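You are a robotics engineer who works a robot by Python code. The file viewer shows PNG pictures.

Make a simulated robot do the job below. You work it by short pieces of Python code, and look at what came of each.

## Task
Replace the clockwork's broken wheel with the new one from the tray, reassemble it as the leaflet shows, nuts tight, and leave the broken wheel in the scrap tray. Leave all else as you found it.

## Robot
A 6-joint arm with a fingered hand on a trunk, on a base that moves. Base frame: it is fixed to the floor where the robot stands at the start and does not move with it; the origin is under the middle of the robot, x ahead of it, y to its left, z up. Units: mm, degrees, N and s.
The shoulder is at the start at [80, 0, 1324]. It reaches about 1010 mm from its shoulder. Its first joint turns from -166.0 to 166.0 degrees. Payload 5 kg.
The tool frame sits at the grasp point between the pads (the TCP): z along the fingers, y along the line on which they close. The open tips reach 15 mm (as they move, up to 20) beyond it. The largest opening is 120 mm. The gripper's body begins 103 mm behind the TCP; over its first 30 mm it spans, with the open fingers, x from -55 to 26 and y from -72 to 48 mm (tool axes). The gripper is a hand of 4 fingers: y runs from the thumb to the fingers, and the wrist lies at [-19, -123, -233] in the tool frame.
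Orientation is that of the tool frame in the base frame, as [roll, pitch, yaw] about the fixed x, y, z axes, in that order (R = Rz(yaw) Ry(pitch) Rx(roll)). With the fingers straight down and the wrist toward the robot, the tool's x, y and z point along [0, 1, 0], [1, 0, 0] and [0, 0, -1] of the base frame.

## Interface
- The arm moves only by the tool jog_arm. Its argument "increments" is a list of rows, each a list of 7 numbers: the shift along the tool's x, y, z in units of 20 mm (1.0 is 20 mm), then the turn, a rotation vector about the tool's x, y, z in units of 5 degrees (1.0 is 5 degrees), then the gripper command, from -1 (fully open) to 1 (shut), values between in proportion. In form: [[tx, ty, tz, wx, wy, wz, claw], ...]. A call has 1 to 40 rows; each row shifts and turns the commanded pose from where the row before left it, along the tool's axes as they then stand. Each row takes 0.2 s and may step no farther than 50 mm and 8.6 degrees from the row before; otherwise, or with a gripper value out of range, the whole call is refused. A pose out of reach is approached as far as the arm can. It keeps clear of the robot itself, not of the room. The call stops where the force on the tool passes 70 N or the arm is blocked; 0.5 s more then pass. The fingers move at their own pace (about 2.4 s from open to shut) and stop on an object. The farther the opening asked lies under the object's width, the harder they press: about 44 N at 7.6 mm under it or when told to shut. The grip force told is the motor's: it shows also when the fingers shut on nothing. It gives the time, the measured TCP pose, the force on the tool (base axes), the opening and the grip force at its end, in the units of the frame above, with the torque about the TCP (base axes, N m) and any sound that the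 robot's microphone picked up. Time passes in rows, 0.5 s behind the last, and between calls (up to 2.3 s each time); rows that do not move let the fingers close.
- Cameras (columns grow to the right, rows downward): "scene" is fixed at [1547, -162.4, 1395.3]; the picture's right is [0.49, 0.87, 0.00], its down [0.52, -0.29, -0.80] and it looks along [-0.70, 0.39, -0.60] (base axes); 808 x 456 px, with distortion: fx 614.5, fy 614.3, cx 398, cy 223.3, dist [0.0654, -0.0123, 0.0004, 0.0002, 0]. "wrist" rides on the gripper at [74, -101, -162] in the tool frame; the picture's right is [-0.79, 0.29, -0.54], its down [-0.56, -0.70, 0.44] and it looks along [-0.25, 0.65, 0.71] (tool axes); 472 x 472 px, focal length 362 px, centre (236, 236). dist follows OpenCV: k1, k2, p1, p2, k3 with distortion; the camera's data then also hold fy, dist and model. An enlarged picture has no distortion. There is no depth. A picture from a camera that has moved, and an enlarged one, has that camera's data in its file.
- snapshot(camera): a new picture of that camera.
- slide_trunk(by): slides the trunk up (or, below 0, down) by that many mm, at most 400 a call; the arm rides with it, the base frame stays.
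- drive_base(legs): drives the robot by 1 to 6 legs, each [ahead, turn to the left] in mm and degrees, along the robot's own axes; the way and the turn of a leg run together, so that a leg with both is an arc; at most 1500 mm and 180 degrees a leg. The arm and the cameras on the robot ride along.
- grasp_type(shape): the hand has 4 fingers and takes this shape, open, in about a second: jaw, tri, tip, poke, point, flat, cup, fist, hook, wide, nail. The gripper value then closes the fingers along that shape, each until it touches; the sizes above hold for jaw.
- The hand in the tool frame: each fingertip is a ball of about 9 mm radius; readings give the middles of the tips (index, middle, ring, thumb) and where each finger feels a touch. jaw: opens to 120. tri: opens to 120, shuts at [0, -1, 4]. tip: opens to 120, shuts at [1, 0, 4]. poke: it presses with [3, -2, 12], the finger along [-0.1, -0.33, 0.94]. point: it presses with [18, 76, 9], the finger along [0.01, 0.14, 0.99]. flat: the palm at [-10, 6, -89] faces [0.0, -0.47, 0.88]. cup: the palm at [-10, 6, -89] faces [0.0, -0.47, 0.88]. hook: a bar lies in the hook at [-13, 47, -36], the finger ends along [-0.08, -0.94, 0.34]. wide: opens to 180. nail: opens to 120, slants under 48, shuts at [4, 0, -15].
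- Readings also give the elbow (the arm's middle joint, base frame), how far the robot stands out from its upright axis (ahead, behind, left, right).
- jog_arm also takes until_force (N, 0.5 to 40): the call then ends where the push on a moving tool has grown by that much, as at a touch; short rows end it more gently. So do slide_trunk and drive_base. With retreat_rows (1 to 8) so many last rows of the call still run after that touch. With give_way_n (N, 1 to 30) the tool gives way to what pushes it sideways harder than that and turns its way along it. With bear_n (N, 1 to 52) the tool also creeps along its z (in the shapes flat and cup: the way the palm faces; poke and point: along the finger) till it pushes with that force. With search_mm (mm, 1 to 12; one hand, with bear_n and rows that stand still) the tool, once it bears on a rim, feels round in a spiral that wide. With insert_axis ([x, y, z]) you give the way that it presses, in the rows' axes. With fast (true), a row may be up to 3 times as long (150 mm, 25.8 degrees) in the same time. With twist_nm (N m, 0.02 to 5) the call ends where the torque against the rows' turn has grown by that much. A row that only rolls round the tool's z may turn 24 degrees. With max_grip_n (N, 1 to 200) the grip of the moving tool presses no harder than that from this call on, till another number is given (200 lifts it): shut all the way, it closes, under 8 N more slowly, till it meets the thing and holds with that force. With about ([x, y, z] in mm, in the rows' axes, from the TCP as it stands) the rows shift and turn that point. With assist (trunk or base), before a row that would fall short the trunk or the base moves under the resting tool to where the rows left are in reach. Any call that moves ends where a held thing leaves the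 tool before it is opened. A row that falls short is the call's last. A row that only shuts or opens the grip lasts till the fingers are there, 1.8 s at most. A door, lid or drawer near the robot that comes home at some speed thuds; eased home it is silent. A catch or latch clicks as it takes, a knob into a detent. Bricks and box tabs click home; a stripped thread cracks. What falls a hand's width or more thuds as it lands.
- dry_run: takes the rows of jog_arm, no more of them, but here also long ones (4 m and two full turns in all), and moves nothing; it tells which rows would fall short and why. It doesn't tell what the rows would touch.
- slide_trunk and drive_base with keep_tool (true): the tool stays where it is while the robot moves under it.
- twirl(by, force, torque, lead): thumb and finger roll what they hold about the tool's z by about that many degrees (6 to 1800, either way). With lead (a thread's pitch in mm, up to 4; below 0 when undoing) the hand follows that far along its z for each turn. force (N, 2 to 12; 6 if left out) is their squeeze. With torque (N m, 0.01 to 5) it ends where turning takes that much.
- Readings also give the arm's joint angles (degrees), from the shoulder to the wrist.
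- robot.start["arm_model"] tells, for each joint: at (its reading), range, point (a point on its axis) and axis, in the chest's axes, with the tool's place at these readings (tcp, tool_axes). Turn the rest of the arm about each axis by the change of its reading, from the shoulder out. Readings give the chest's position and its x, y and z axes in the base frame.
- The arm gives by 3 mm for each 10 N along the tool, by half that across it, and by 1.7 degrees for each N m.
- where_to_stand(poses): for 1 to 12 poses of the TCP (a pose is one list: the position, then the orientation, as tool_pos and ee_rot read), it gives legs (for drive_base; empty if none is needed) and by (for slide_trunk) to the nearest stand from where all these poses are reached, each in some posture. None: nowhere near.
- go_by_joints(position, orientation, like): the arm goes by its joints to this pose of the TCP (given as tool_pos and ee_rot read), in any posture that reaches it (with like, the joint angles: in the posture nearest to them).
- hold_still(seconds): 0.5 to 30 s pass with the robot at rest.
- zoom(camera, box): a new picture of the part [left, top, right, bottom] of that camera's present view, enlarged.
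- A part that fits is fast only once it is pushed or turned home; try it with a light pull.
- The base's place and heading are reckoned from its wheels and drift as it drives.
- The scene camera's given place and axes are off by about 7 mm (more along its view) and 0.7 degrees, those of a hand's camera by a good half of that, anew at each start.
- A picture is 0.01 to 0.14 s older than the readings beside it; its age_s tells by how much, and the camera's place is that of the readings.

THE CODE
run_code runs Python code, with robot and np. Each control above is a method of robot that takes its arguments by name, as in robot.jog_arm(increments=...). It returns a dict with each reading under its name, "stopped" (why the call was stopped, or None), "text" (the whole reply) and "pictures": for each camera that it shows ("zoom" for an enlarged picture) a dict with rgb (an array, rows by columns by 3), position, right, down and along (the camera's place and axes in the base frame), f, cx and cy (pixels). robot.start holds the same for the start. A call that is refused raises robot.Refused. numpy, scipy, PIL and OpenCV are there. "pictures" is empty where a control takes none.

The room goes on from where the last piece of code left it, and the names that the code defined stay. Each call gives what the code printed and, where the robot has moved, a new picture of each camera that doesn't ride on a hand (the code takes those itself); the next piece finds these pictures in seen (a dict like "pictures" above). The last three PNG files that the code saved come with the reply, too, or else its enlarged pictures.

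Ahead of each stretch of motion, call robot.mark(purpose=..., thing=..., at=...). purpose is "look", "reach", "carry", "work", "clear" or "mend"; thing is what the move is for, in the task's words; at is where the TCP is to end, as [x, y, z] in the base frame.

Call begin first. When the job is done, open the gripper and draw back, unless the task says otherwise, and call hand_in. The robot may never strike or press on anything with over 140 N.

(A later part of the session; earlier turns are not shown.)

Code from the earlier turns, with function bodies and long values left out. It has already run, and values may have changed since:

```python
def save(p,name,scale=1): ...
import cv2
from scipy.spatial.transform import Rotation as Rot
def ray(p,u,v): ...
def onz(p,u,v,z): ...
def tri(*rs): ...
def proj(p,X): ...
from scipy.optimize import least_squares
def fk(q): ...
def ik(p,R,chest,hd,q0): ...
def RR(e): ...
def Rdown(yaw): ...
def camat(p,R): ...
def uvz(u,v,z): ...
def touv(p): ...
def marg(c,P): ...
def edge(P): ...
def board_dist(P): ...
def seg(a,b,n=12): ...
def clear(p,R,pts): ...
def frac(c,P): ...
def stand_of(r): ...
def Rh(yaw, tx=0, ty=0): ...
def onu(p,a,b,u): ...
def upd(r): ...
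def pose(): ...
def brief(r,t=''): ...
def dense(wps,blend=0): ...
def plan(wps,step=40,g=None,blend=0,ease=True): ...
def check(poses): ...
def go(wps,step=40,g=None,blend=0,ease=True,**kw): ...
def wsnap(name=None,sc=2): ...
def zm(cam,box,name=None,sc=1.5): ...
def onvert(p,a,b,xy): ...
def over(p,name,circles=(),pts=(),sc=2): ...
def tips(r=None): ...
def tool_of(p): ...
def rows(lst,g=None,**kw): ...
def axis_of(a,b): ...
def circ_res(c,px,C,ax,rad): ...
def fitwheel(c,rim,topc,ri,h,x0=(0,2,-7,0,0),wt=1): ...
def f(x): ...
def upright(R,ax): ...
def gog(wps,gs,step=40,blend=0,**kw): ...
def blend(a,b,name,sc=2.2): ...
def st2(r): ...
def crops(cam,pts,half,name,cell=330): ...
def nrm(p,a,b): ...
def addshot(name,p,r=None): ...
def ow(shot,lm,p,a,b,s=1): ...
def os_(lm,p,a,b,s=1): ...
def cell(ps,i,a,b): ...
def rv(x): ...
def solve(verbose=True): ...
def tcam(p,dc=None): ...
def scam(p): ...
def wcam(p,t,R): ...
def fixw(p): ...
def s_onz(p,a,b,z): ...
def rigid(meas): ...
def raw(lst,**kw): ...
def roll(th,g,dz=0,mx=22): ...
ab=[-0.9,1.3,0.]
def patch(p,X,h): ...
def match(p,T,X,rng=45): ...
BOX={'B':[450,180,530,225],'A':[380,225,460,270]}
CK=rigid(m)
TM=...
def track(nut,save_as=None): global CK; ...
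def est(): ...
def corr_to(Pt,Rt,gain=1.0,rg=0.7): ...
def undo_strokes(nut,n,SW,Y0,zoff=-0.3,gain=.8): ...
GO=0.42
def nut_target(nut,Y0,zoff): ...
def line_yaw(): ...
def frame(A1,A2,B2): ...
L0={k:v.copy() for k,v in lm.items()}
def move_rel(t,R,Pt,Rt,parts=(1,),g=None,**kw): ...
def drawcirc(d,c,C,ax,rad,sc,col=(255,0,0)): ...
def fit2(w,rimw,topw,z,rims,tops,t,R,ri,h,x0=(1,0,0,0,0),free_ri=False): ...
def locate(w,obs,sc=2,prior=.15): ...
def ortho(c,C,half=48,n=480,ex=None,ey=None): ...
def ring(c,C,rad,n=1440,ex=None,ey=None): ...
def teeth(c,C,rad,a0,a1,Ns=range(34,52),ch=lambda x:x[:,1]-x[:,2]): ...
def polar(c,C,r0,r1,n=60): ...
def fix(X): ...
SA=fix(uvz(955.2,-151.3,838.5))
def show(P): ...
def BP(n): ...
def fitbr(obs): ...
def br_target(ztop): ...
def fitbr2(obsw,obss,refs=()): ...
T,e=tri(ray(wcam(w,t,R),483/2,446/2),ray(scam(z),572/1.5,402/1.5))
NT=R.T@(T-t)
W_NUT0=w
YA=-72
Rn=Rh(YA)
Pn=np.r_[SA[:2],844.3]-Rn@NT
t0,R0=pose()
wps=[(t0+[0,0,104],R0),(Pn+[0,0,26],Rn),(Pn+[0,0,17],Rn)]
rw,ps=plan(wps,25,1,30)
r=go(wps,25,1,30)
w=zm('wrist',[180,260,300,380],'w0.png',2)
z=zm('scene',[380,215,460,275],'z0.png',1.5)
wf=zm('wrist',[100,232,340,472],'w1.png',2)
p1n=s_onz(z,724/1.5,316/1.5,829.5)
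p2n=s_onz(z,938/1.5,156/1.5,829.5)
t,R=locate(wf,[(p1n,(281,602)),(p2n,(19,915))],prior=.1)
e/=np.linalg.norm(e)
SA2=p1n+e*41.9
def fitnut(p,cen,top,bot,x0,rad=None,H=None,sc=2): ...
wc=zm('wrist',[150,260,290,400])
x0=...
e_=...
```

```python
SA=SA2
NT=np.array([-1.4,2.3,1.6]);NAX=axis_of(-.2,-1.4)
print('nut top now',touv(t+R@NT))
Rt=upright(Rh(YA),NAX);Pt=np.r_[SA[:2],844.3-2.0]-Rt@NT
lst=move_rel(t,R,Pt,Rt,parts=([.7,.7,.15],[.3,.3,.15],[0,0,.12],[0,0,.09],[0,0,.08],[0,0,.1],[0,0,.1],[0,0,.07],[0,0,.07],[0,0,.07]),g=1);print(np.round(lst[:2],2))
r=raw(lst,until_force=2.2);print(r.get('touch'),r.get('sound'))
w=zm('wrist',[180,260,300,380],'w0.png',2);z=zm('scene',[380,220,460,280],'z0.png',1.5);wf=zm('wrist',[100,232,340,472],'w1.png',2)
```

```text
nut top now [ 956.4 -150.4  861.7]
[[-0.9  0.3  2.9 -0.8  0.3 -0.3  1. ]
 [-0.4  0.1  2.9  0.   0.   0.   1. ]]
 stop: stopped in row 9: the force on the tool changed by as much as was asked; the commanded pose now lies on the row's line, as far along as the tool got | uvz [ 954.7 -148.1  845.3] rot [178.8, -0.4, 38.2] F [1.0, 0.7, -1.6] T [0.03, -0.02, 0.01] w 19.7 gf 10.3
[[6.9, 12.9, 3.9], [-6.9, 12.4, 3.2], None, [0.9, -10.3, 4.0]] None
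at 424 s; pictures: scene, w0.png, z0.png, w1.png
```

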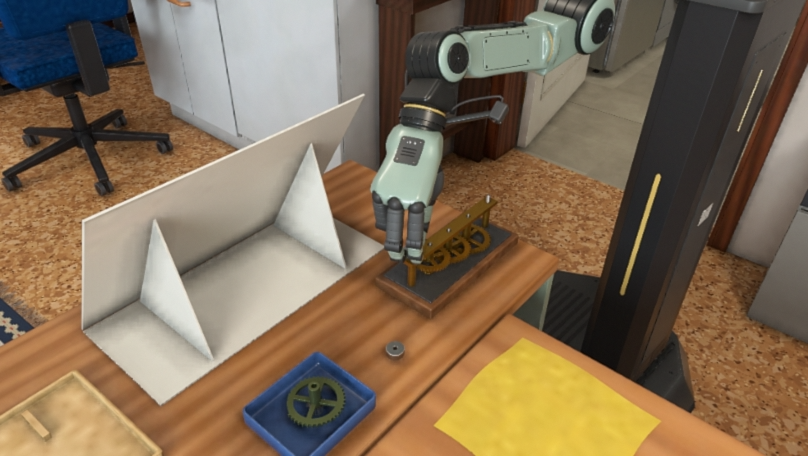

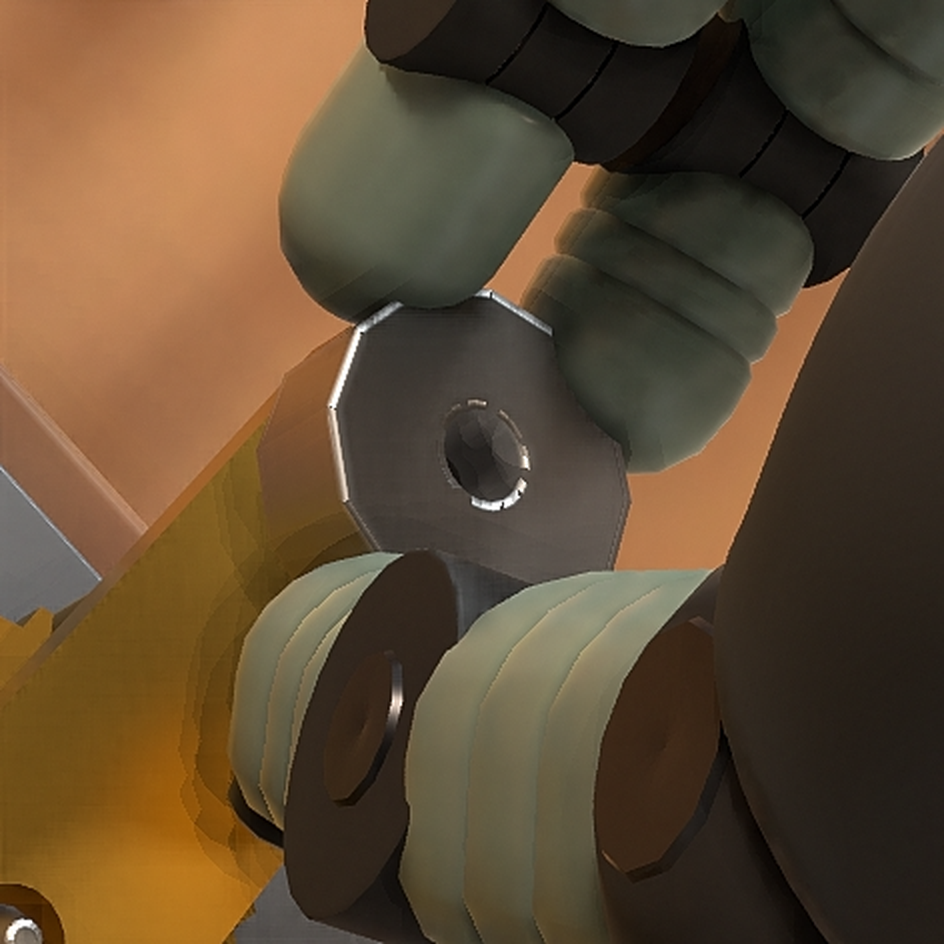

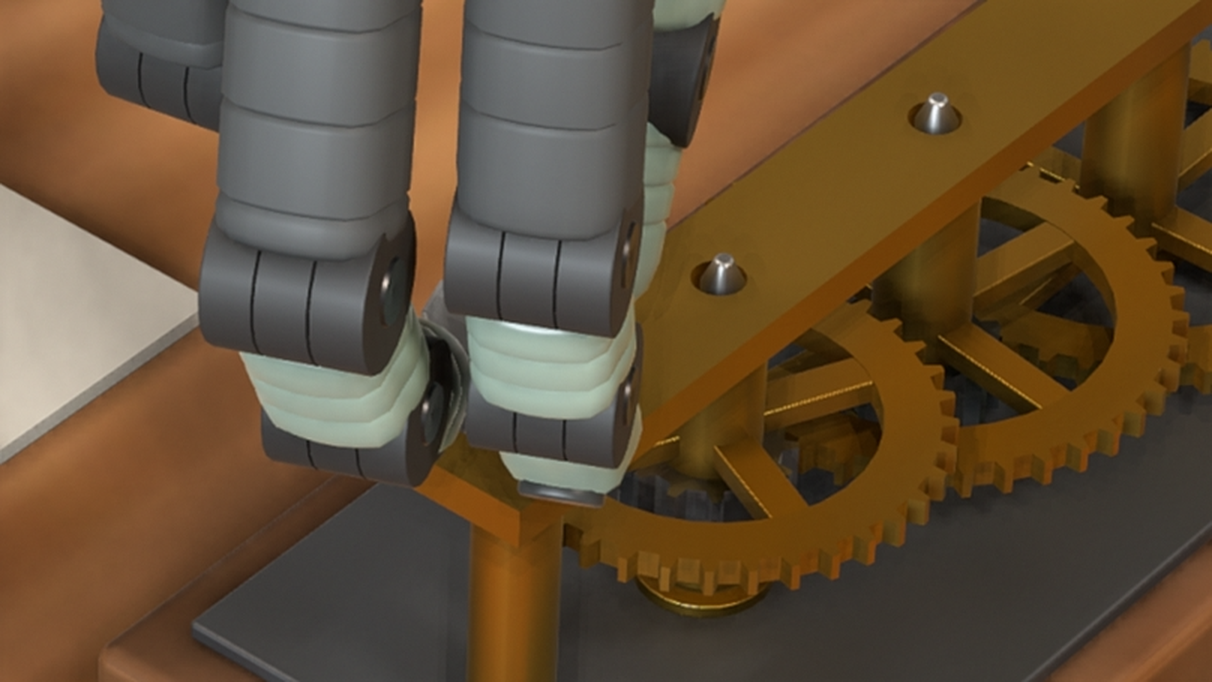

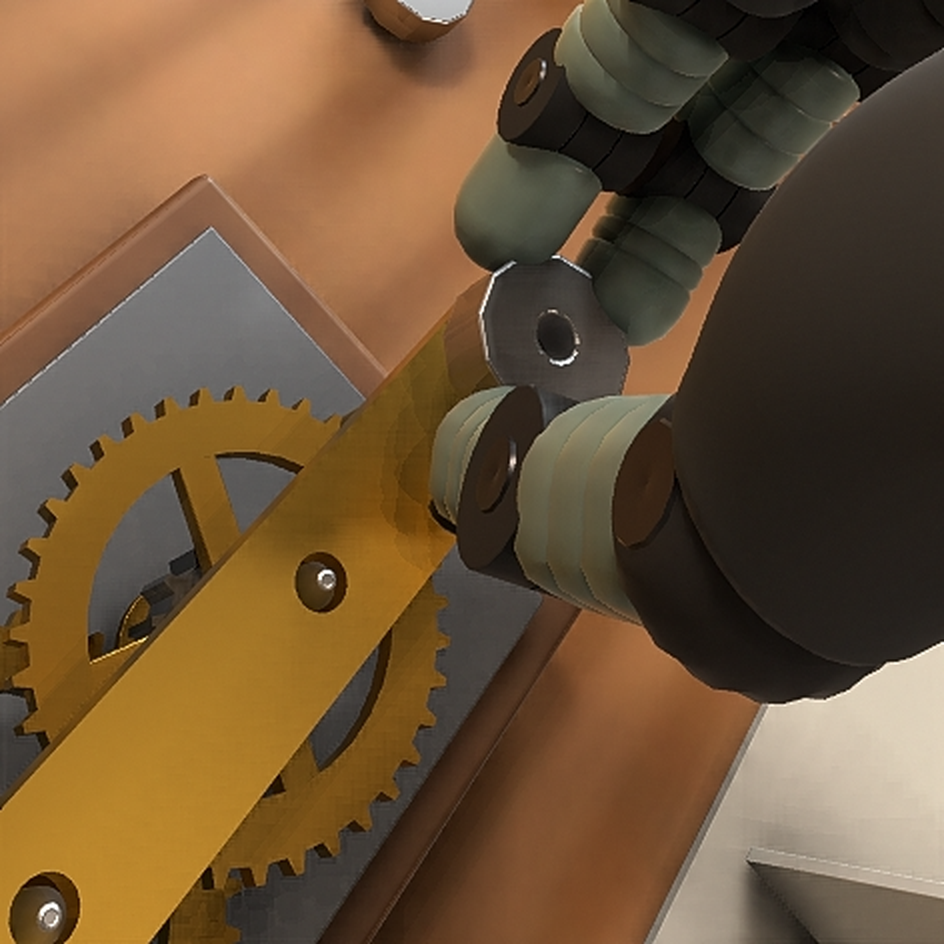

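```python
t,R=locate(wf,[(p1n,(326,578)),(p2n,(49,914))],prior=.1)
o,d=ray(wcam(w,t,R),485/2,454/2);X=onvert(wcam(w,t,R),485/2,454/2,SA);print('nut top',touv(X),'in tool',R.T@(X-t))
axp=R.T@(np.r_[SA[:2],X[2]]-t);dn=R.T@np.array([0,0,-1.]);print(axp,dn)
robot.mark(purpose='work',thing='near nut',at=[float(x) for x in t])
def vroll(th,dz,dn,g=1,mx=8.4):
    n=int(np.ceil(abs(th)/mx+0.6));w=np.ones(n);w[0]=.7;w[-1]=.7;w/=w.sum()
    return [(*(dn*dz*k),*(dn*th*k),g) for k in w]
r=raw(vroll(126,0.35+0.3,dn),about=[float(a) for a in axp],twist_nm=0.15,max_grip_n=10);print(r.get('touch'),r.get('sound'))
w=zm('wrist',[180,260,300,380],'w0.png',2);z=zm('scene',[380,220,460,280],'z0.png',1.5)
```

```text
locate [ 0.1 -0.5 -0.6] [-0. -0.  0.] res [-0.  0. -0.  0. -0.  0.]
nut top [ 955.2 -151.2  844.7] in tool [-1.1  2.   0.5]
[-1.   2.1  0.5] [-0. -0.  1.]
 stop: None | uvz [ 956.2 -151.4  845.4] rot [178.7, -0.6, -87.6] F [-0.2, -1.5, -2.9] T [0.03, -0.02, 0.06] w 20.2 gf 9.9
[[6.0, 12.9, 3.5], [-8.5, 12.2, 3.8], None, [0.7, -10.4, 3.3]] None
at 427 s; pictures: scene, w0.png, z0.png
```

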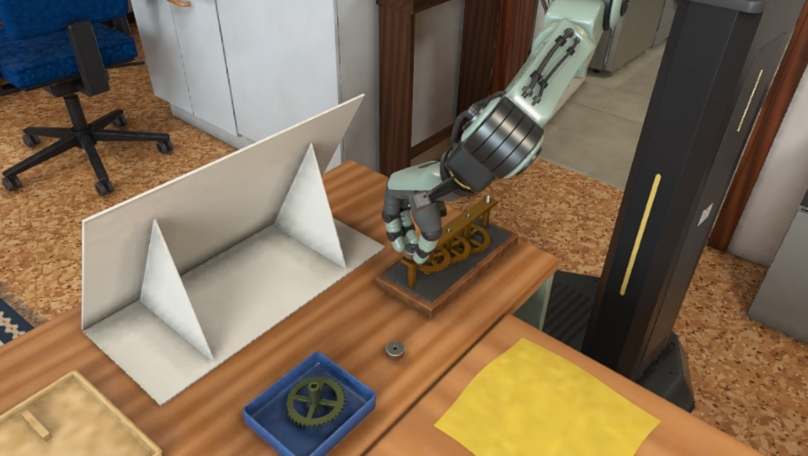

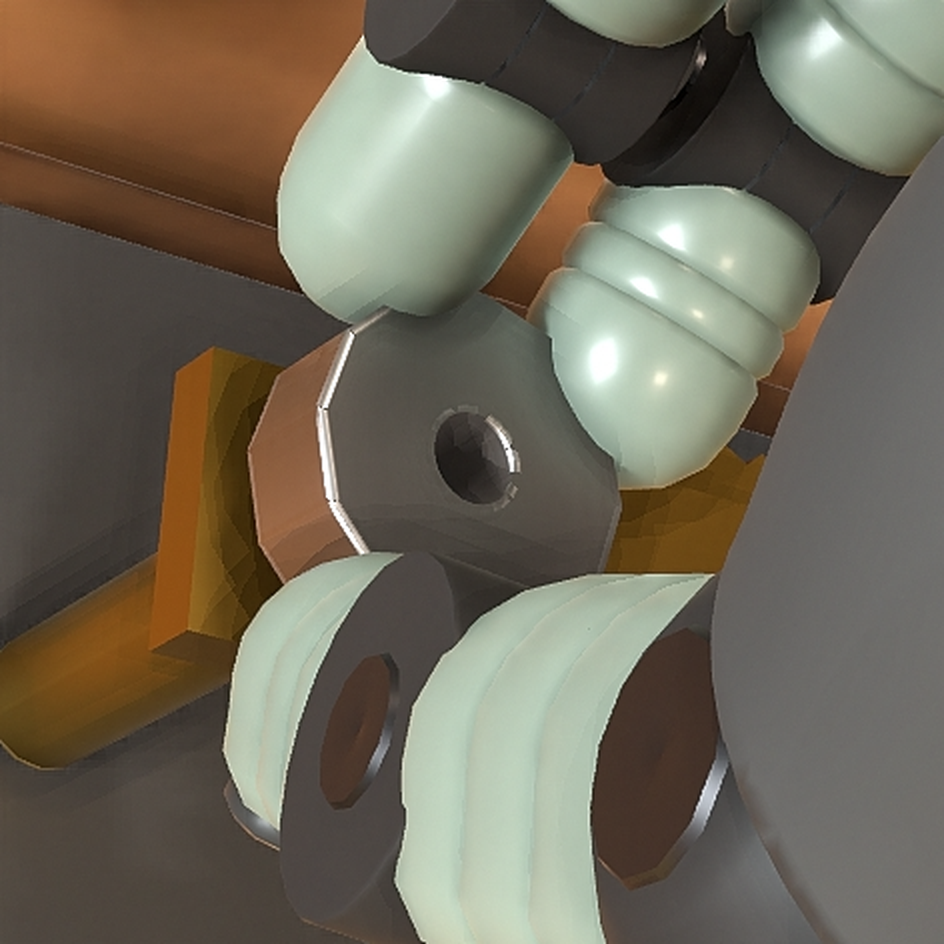

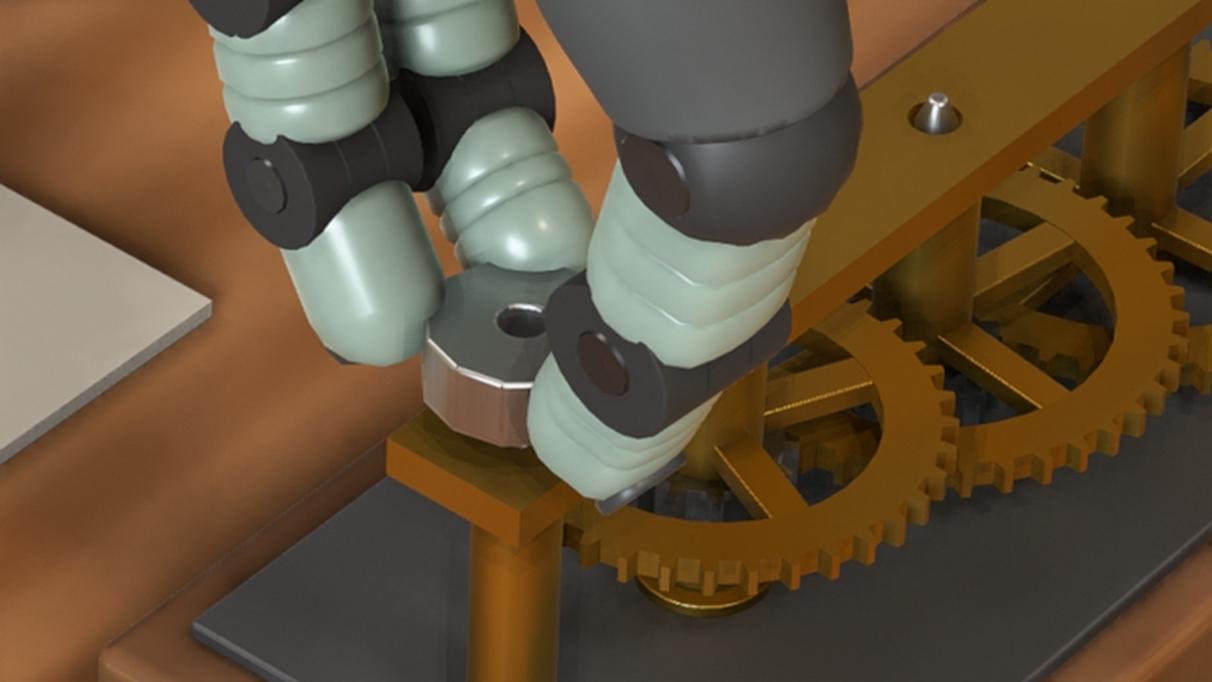

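```python
print('nut top',touv(onvert(scam(z),522/1.5,320/1.5,SA)))
print({k:v.shape for k,v in TM.items()})
zA=zm('scene',BOX['A'],'z0.png',1.5);zB=zm('scene',BOX['B'],'z1.png',1.5)
for n,zz in (('p1',zA),('p2',zA),('p3',zB)):
    a,b,s=match(zz,TM[n],CK[n],30);print(n,round(s,2),touv(s_onz(zz,a,b,L0[n][2])))
a,b,s=match(zA,TM['nutA'],CK['nutA']+[0,0,3.6],22);print(s,a*1.5,b*1.5,touv(onvert(scam(zA),a,b,CK['nutA'])))
```

```text
nut top [ 955.1 -151.4  844.4]
{'p1': (33, 33, 3), 'p2': (33, 33, 3), 'p3': (33, 33, 3), 'nutA': (61, 61, 3), 'nutB': (57, 57, 3)}
p1 0.45 [ 954.3 -114.8  829.4]
p2 0.98 [955.6 -62.1 829.5]
p3 0.99 [956.  -11.2 829.5]
0.6818040013313293 500.5368094869432 350.1993446421683 [ 955.8 -151.4  844.9]
at 427 s; pictures: z0.png, z1.png
```

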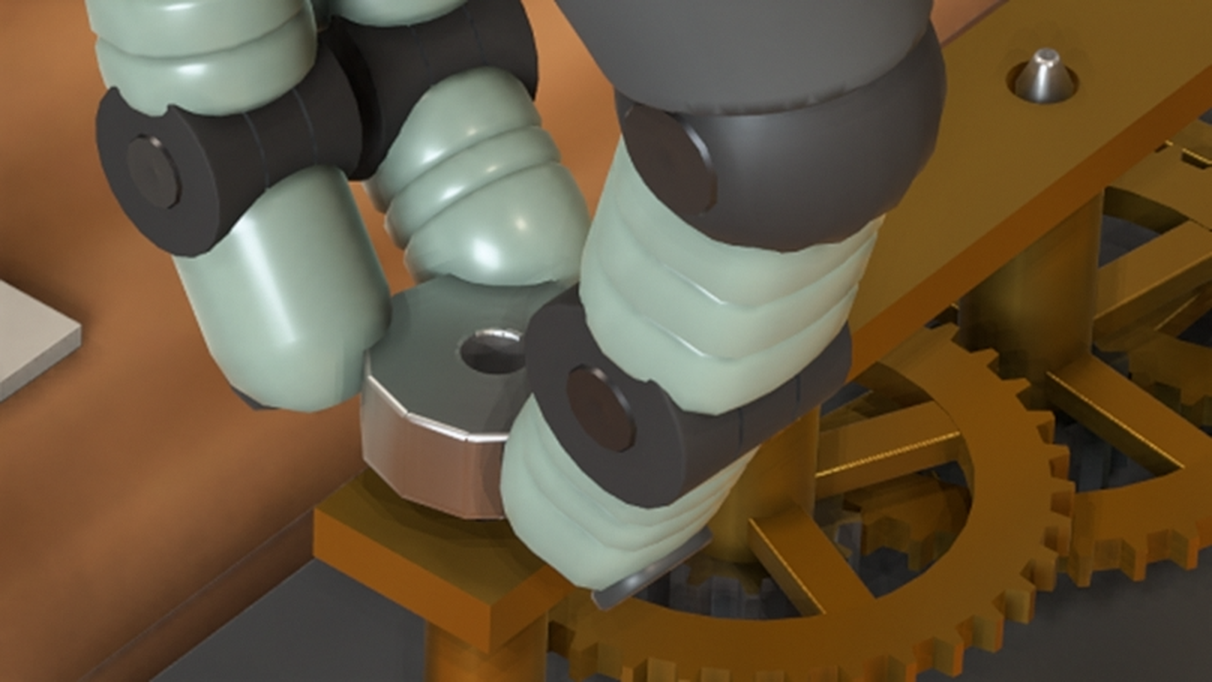

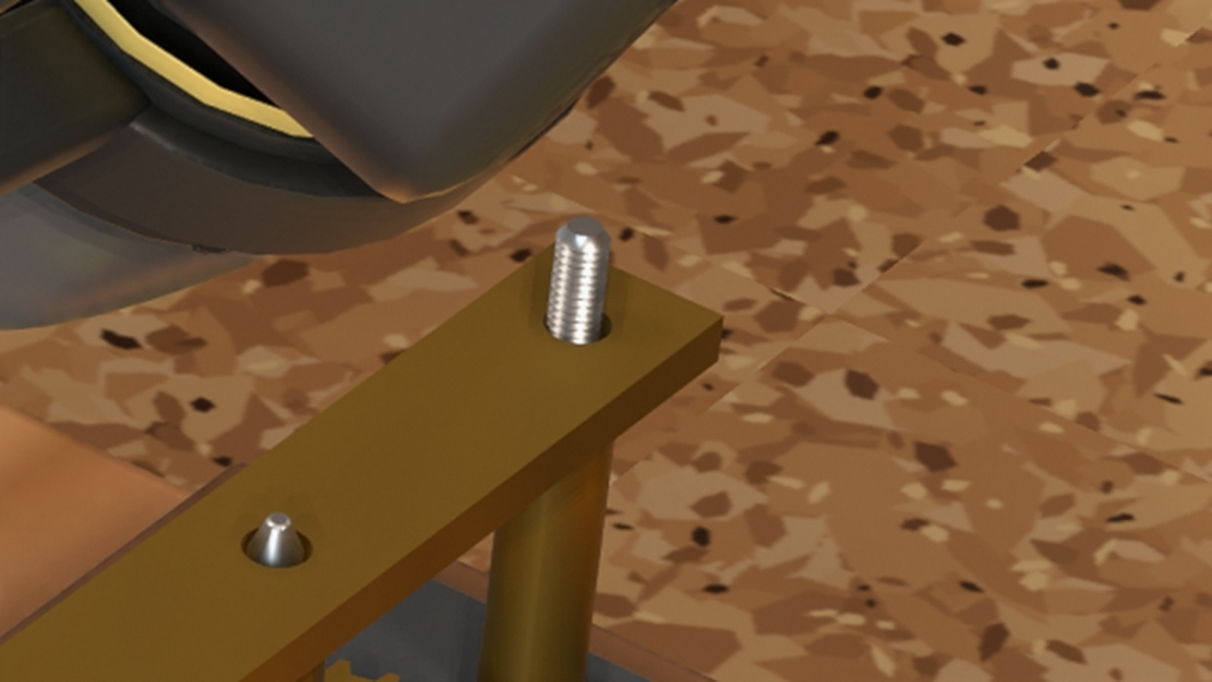

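```python
def mk(p,a,b,h): return cv2.getRectSubPix(p['rgb'].astype(np.float32),(2*h+1,2*h+1),(float(a),float(b)))
TM2={};REF={}
for n,zz,(a,b),hz,h in (('p2',zA,(1047,55),829.5,18),('p3',zB,(279,519),829.5,18),('sB',zB,(585,229),838.5,16)):
    TM2[n]=mk(zz,a/1.5,b/1.5,h);REF[n]=s_onz(zz,a/1.5,b/1.5,hz);print(n,touv(REF[n]))
REF['nutA']=np.r_[SA[:2],840.7];REF['nutB']=np.r_[REF['sB'][:2],840.7];REF['p1']=p1n
POS=dict(REF);NH={'nutA':3.7,'nutB':3.7}
NTM={}
def mknut(nut,zz,a,b,off,h):
    a0,b0=proj(scam(zz),POS[nut]+[0,0,NH[nut]]);NTM[nut]=(mk(zz,a+off[0],b+off[1],h),np.array([a+off[0]-a0,b+off[1]-b0]))
mknut('nutA',zA,496/1.5,351/1.5,(-8,0),21)
def match2(p,T,a,b,rng):
    h=T.shape[0]//2;Wn=mk(p,a,b,h+rng)
    s=cv2.matchTemplate(Wn,T,cv2.TM_CCOEFF_NORMED);j,i=np.unravel_index(s.argmax(),s.shape);di=dj=0
    if 0<i<s.shape[1]-1: di=.5*(s[j,i-1]-s[j,i+1])/(s[j,i-1]-2*s[j,i]+s[j,i+1])
    if 0<j<s.shape[0]-1: dj=.5*(s[j-1,i]-s[j+1,i])/(s[j-1,i]-2*s[j,i]+s[j+1,i])
    return a+i+di-rng,b+j+dj-rng,float(s.max())
PINS={'p2':'A','p3':'B','sB':'B'}
def track2(nut,name='o2.png'):
    global POS
    Z={k:zm('scene',BOX[k]) for k in 'AB'};m={};sc=[]
    for n,k in PINS.items():
        a,b,s=match2(Z[k],TM2[n],*proj(scam(Z[k]),POS[n]),30);sc.append(round(s,2))
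        if s>.85: m[n]=s_onz(Z[k],a,b,REF[n][2])
    old=POS[nut].copy();th=0
    if len(m)>=2:
        A=np.array([REF[k][:2] for k in m]);B=np.array([m[k][:2] for k in m]);a,b=A.mean(0),B.mean(0)
        H=(A-a).T@(B-b);th=np.arctan2(H[0,1]-H[1,0],H[0,0]+H[1,1]);Rm=np.array([[np.cos(th),-np.sin(th)],[np.sin(th),np.cos(th)]])
        POS={k:np.r_[Rm@(REF[k][:2]-a)+b,REF[k][2]] for k in REF}
    zz=Z[nut[-1]];T,off=NTM[nut];a0,b0=proj(scam(zz),POS[nut]+[0,0,NH[nut]])+off
    a,b,s=match2(zz,T,a0,b0,16);X=onvert(scam(zz),a-off[0],b-off[1],POS[nut]);h=X[2]-840.7
    if s>.6: NH[nut]=h
    print(f'   {nut} rise {h:.2f} side {np.linalg.norm(X[:2]-POS[nut][:2]):.2f} match {s:.2f} pins {sc} turned {np.degrees(th):.2f} moved {np.linalg.norm(POS[nut]-old):.2f}')
    save(zz,name,1.5);return h,s,np.linalg.norm(POS[nut]-old)
def tgt(nut,Y,zoff=-0.3):
    Rt=Rh(Y);P=POS[nut]-Rt@np.array(ab);P[2]=max(840.7+NH[nut]+zoff,842.7);return P,Rt
def on_stroke(nut,SW,YE,fwd=None,grip=10,tw=0.12,mx=13):
    fwd=SW if fwd is None else fwd;up=3.0
    d,w_=corr_to(*tgt(nut,YE),gain=.8)
    back=roll(-SW,GO);back[-1]=(0,0,up/2,0,0,back[-1][5],GO);back[-2]=(0,0,up/2,0,0,back[-2][5],GO)
    lst=[(0,0,0,0,0,0,GO),(d[0],d[1],d[2]-up,*w_,GO)]+back+[(0,0,0,0,0,0,1)]+roll(fwd,1,dz=fwd/360*(NH[nut]>2),mx=mx)
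    r=raw(lst,about=ab,max_grip_n=grip,twist_nm=tw)
    print('   corr',np.round(d,1),r.get('touch'),r.get('sound'));return r
for k in range(2):
    h0=NH['nutA'];r=on_stroke('nutA',126,-198);h,s,mv=track2('nutA')
    if r['stopped'] or s<.6 or abs(h0-h-.35)>.22 or mv>1.5: print('check');break
```

```text
p2 [955.6 -62.3 829.5]
p3 [955.9 -11.2 829.5]
sB [956.4  44.2 838.5]
 stop: None | uvz [ 956.2 -152.3  844.7] rot [179.1, -0.2, -88.3] F [0.8, -4.5, 0.7] T [-0.03, -0.01, 0.03] w 20.4 gf 9.8
   corr [-0.1 -0.1  1.3] [[7.5, 10.9, 4.5], [-8.6, 11.3, 3.8], None, [0.0, -12.3, 2.3]] None
   nutA rise 3.36 side 0.12 match 0.95 pins [1.0, 1.0, 1.0] turned -0.01 moved 0.02
 stop: None | uvz [ 955.9 -151.9  845.2] rot [179.9, -0.3, -88.1] F [-2.7, -3.6, 0.0] T [-0.05, 0.04, 0.05] w 16.3 gf 9.9
   corr [-0.3  0.   0.7] [[8.0, 8.9, 5.4], [-8.6, 10.6, 5.4], None, [-1.1, -10.6, 2.7]] None
   nutA rise 3.10 side 0.84 match 0.85 pins [1.0, 1.0, 1.0] turned -0.01 moved 0.01
at 443 s; pictures: scene, o2.png
```

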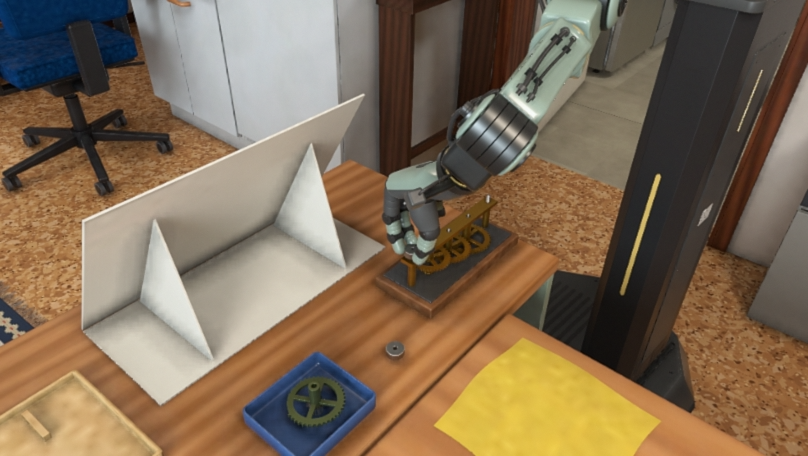

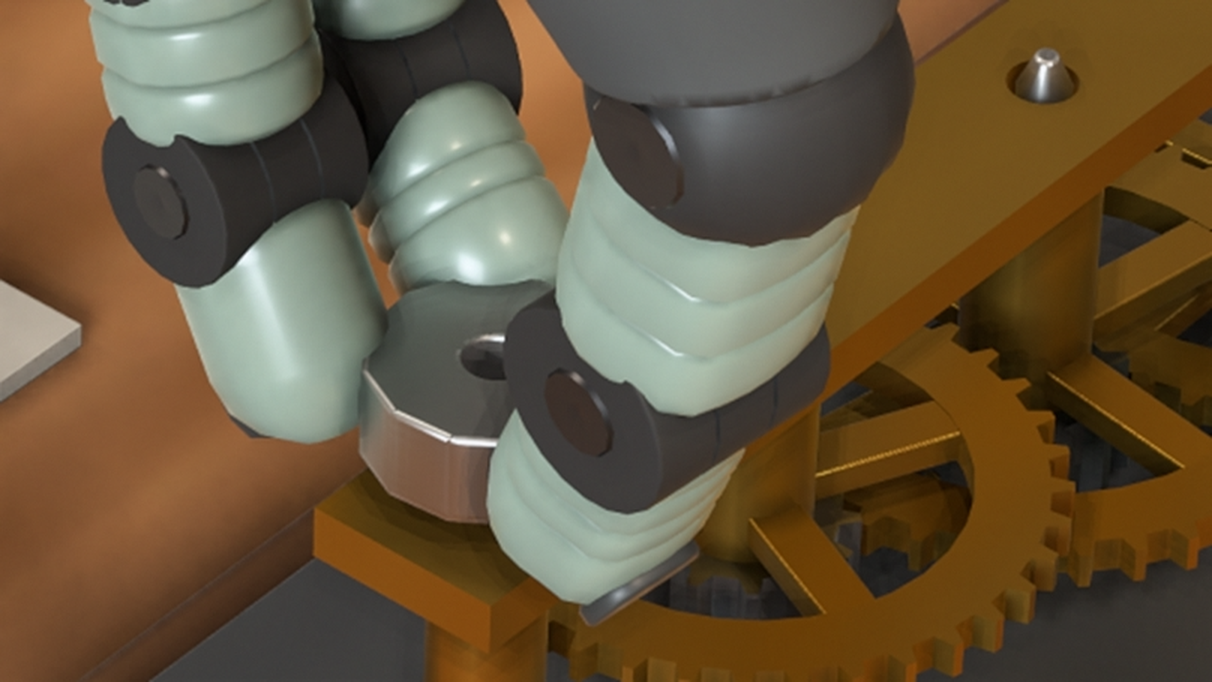

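```python
SH={'nutA':np.zeros(3),'nutB':np.zeros(3)}
def fwd_rows(R0,th,dz,S,mx=13):
    out=[];R=R0.copy()
    for x in roll(th,1,dz=dz,mx=mx):
        k=x[5]/th;s=R.T@(S*k);out.append((s[0],s[1],x[2],0,0,x[5],1));R=R@rv([0,0,np.radians(x[5])])
    return out
def on_stroke(nut,SW,YE,fwd=None,grip=10,tw=0.12,mx=13,zoff=-0.9):
    fwd=SW if fwd is None else fwd;up=3.0
    P,Rt=tgt(nut,YE,zoff);d,w_=corr_to(P-SH[nut],Rt,gain=.8)
    back=roll(-SW,GO);back[-1]=(0,0,up/2,0,0,back[-1][5],GO);back[-2]=(0,0,up/2,0,0,back[-2][5],GO)
    lst=[(0,0,0,0,0,0,GO),(d[0],d[1],d[2]-up,*w_,GO)]+back+[(0,0,0,0,0,0,1)]+fwd_rows(Rh(YE+SW),fwd,fwd/360*(NH[nut]>2),SH[nut],mx)
    r=raw(lst,about=ab,max_grip_n=grip,twist_nm=tw)
    F=np.array(r['wrist_force'])*[1,1,0]
    if not r['stopped']: SH[nut]=SH[nut]+0.08*F
    print('   corr',np.round(d,1),'S',np.round(touv(SH[nut]),2),r.get('touch'),r.get('sound'));return r
SH['nutA']=np.array([-1,-4,0])*.1
zA=zm('scene',BOX['A']);NH['nutA']=3.04
for k in range(3):
    h0=NH['nutA'];r=on_stroke('nutA',126,-198);h,s,mv=track2('nutA')
    if r['stopped'] or s<.6 or abs(h0-h-.35)>.25 or mv>1.5: print('check');break
```

```text
stop: None | uvz [ 954.4 -151.2  843.2] rot [179.9, -0.5, -87.9] F [0.0, -5.4, -0.7] T [-0.02, 0.01, 0.05] w 16.8 gf 10.1
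   corr [-0.6 -0.4  1.7] S [-0.4 -0.8  0. ] [[6.9, 8.7, 5.1], [-8.1, 13.2, 4.9], None, [1.0, -10.0, 3.1]] None
   nutA rise 2.81 side 0.97 match 0.79 pins [1.0, 1.0, 1.0] turned -0.01 moved 0.01
 stop: None | uvz [ 957.1 -153.2  842.4] rot [-179.7, 0.3, -87.8] F [-2.3, -8.0, -0.4] T [-0.05, 0.01, 0.03] w 15.8 gf 10.2
   corr [-1.2 -1.   0.4] S [-0.8 -1.3  0. ] [[6.9, 10.8, 5.1], [-7.3, 14.3, 4.9], None, [0.7, -9.6, 3.0]] None
   nutA rise 2.48 side 1.53 match 0.71 pins [0.99, 0.99, 1.0] turned 0.11 moved 0.42
 stop: None | uvz [ 957.4 -153.8  842.2] rot [-180.0, -0.4, -88.0] F [0.1, -8.2, 0.2] T [-0.06, 0.02, 0.06] w 15.8 gf 10.4
   corr [-2.7 -0.1  0.1] S [-1.  -1.9  0. ] [[4.9, 9.6, 4.4], [-9.1, 15.1, 5.6], None, [-1.7, -7.6, 2.8]] None
   nutA rise 1.83 side 2.23 match 0.40 pins [0.99, 0.99, 0.98] turned -0.19 moved 2.64
check
at 467 s; pictures: scene, o2.png
```

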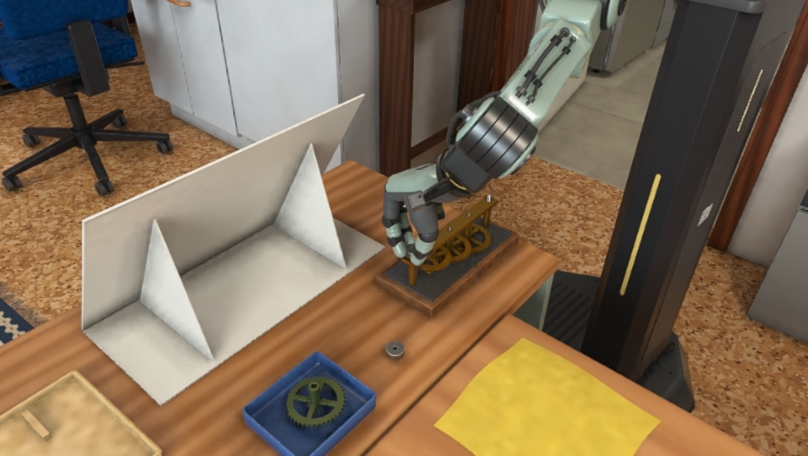

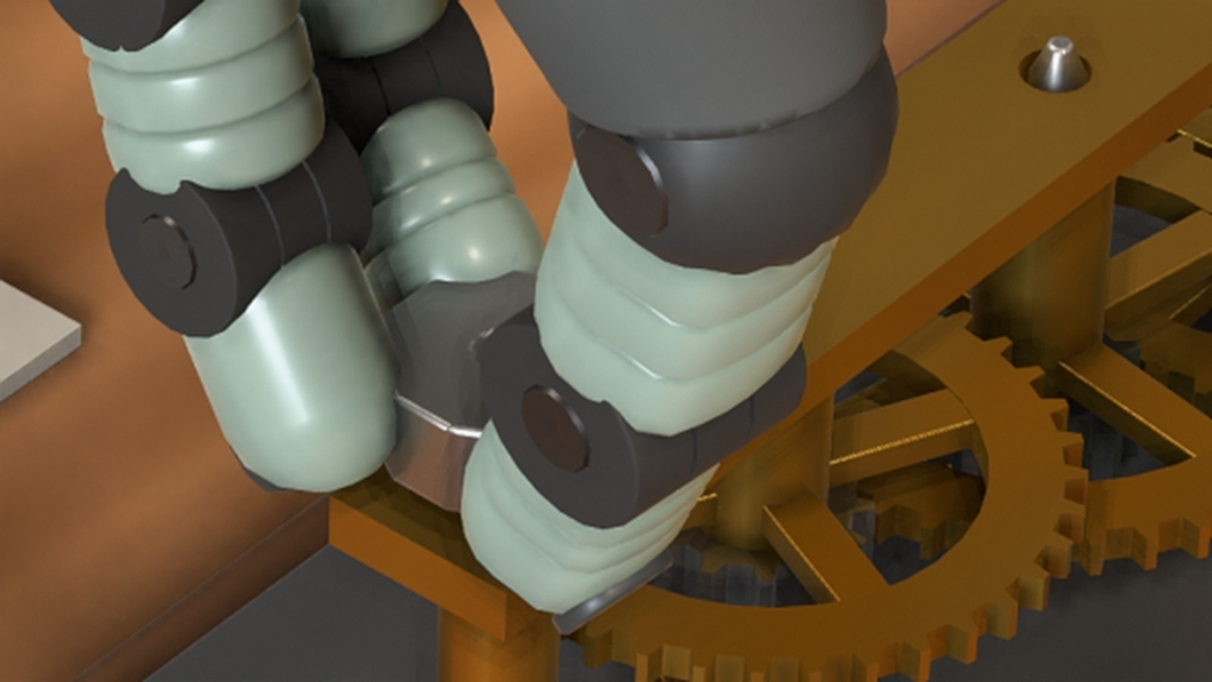

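```python
ab=[-1.0,2.0,0.0];NH['nutA']=2.0
P,Rt=tgt('nutA',-198,-0.9);d,w_=corr_to(P,Rt,gain=.7);print(d,w_)
def back_rows(SW,d=(0,0,0),w_=(0,0,0),up=3.0):
    back=roll(-SW,GO);back[-1]=(0,0,up/2,0,0,back[-1][5],GO);back[-2]=(0,0,up/2,0,0,back[-2][5],GO)
    return [(0,0,0,0,0,0,GO),(d[0],d[1],d[2]-up,*w_,GO)]+back
r=raw(back_rows(126,d,w_),about=ab,max_grip_n=10);print(r.get('touch'))
w=zm('wrist',[180,260,300,380],'w0.png',2);wf=zm('wrist',[100,232,340,472],'w1.png',2);zA=zm('scene',BOX['A'],'z0.png',1.5)
```

```text
[-3.   1.5 -0.7] [ 0.  -0.3 -0. ]
 stop: None | uvz [ 956.8 -143.1  843.4] rot [-179.7, -0.2, 38.0] F [0.4, -0.5, -0.5] T [0.0, 0.0, -0.01] w 36.0 gf 0.0
None
at 472 s; pictures: scene, w0.png, w1.png, z0.png
```

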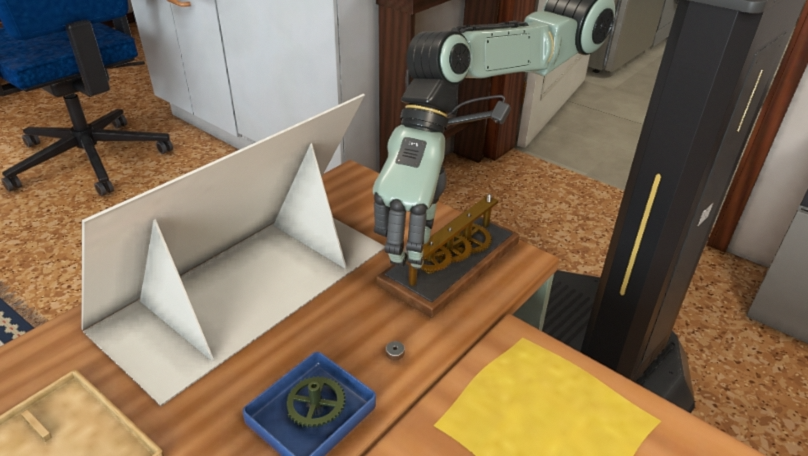

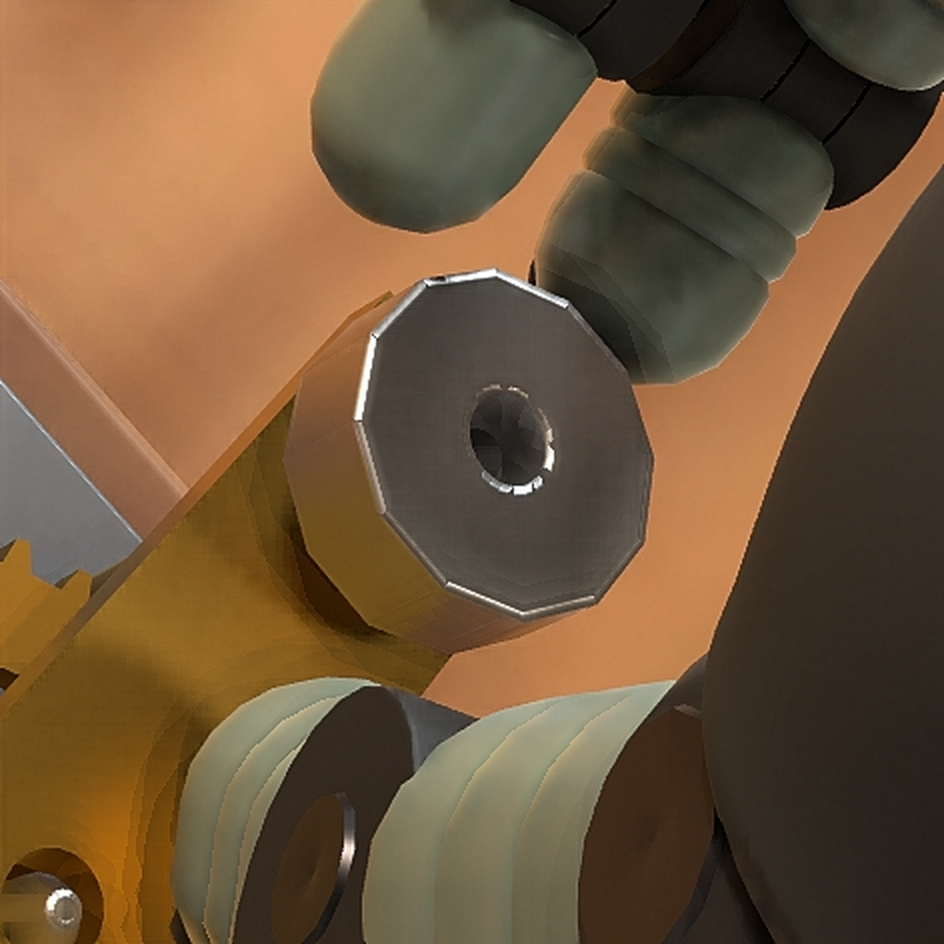

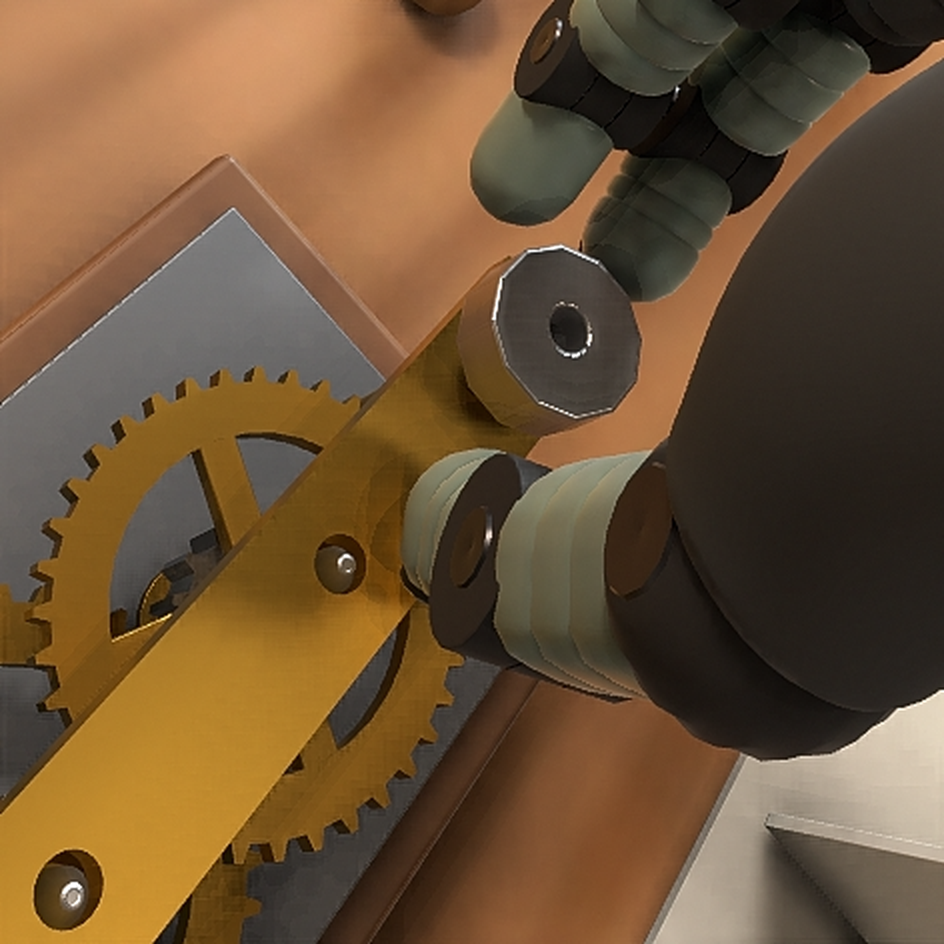

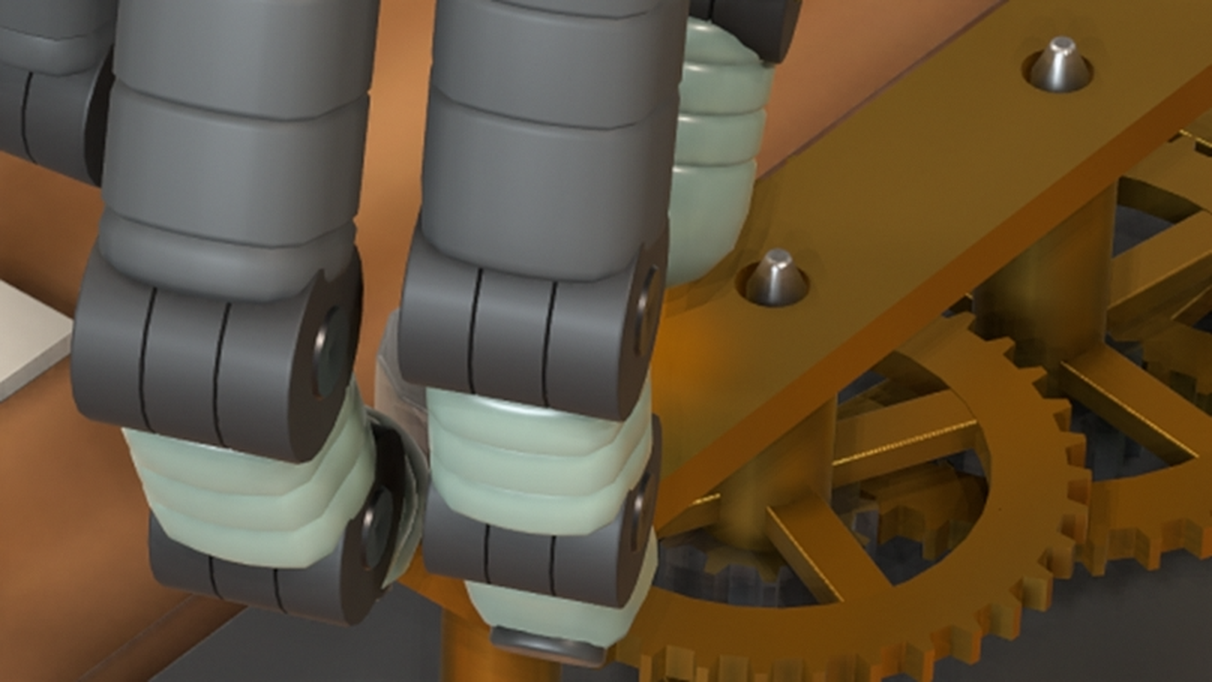

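```python
import io,contextlib
WB1=[180,260,300,380];WB2=[100,232,340,472]
WT={'nutA':dict(nut=(WB1,mk(w,511/2,438/2,34),np.array([511/2,438/2])),pins=[('p1',WB2,mk(wf,345/2,563/2,7),np.array([345/2,563/2])),('p2',WB2,mk(wf,72/2,896/2,8),np.array([72/2,896/2]))])}
def scene_track():
    global POS
    Z={k:zm('scene',BOX[k]) for k in 'AB'};m={};sc=[]
    for n,k in PINS.items():
        a,b,s=match2(Z[k],TM2[n],*proj(scam(Z[k]),POS[n]),30);sc.append(round(s,2))
        if s>.85: m[n]=s_onz(Z[k],a,b,REF[n][2])
    old=dict(POS);th=0
    if len(m)>=2:
        A=np.array([REF[k][:2] for k in m]);B=np.array([m[k][:2] for k in m]);a,b=A.mean(0),B.mean(0)
        H=(A-a).T@(B-b);th=np.arctan2(H[0,1]-H[1,0],H[0,0]+H[1,1]);Rm=np.array([[np.cos(th),-np.sin(th)],[np.sin(th),np.cos(th)]])
        POS={k:np.r_[Rm@(REF[k][:2]-a)+b,REF[k][2]] for k in REF}
    return sc,np.degrees(th),max(np.linalg.norm(POS[k]-old[k]) for k in ('nutA','nutB'))
def wmeasure(nut,name='o2.png'):
    sc,th,mv=scene_track();t,R=est();obs=[];ss=[];pics={}
    for n,box,T,c0 in WT[nut]['pins']:
        p=pics.setdefault(tuple(box),None) or zm('wrist',box);pics[tuple(box)]=p
        a,b,s=match2(p,T,*proj(wcam(p,t,R),POS[n]),14);ss.append(round(s,2))
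        if s>.7: obs.append((POS[n],(a,b)))
    with contextlib.redirect_stdout(io.StringIO()):
        if obs: t,R=locate(p,obs,sc=1,prior=.08)
    box,T,c0=WT[nut]['nut'];p=zm('wrist',box);c=wcam(p,t,R)
    a,b,s=match2(p,T,*proj(c,POS[nut]+[0,0,NH[nut]]),28);X=onvert(c,a,b,POS[nut]);h=X[2]-840.7
    if s>.6: NH[nut]=h
    print(f'   {nut} rise {h:.2f} side {np.linalg.norm(X[:2]-POS[nut][:2]):.2f} match {s:.2f} {ss} in tool {np.round(R.T@(X-t),1)} | pins {sc} turned {th:.2f} moved {mv:.2f}')
    save(p,name,2);return t,R,X,s,mv
def stroke2(nut,SW,Y0,M,fwd=None,grip=10,tw=0.12,mx=13,zoff=-0.6,back=True):
    t,R,X=M[:3];fwd=SW if fwd is None else fwd
    Rt=Rh(Y0);P=X-Rt@np.array(ab);P[2]=max(X[2]+zoff,842.7)
    d=R.T@(P-t);w_=np.degrees(Rot.from_matrix(R.T@Rt).as_rotvec())*.7
    lst=[(*d,*w_,GO),(0,0,0,0,0,0,1)]+roll(fwd,1,dz=0,mx=mx)
    if back: lst+=back_rows(fwd)
    r=raw(lst,about=ab,max_grip_n=grip,twist_nm=tw)
    print('   corr',np.round(d,1),r.get('touch'),r.get('sound'));return r
M=wmeasure('nutA');h0=NH['nutA']
r=stroke2('nutA',126,-72,M)
if not r['stopped']: M=wmeasure('nutA')
```

```text
nutA rise 2.40 side 0.22 match 0.95 [0.93, 0.97] in tool [-2.5  4.1  0.3] | pins [0.99, 0.99, 0.98] turned -0.05 moved 0.45
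 stop: None | uvz [ 955.3 -143.6  841.7] rot [180.0, -0.5, 38.1] F [-0.1, -1.1, -0.5] T [0.02, 0.0, -0.05] w 36.4 gf 0.1
   corr [-1.5  2.1  0.7] None None
   nutA rise 1.97 side 0.05 match 0.82 [0.92, 0.94] in tool [-2.4  2.7  0.2] | pins [0.99, 0.99, 0.98] turned -0.07 moved 0.04
at 479 s; pictures: scene, o2.png
```

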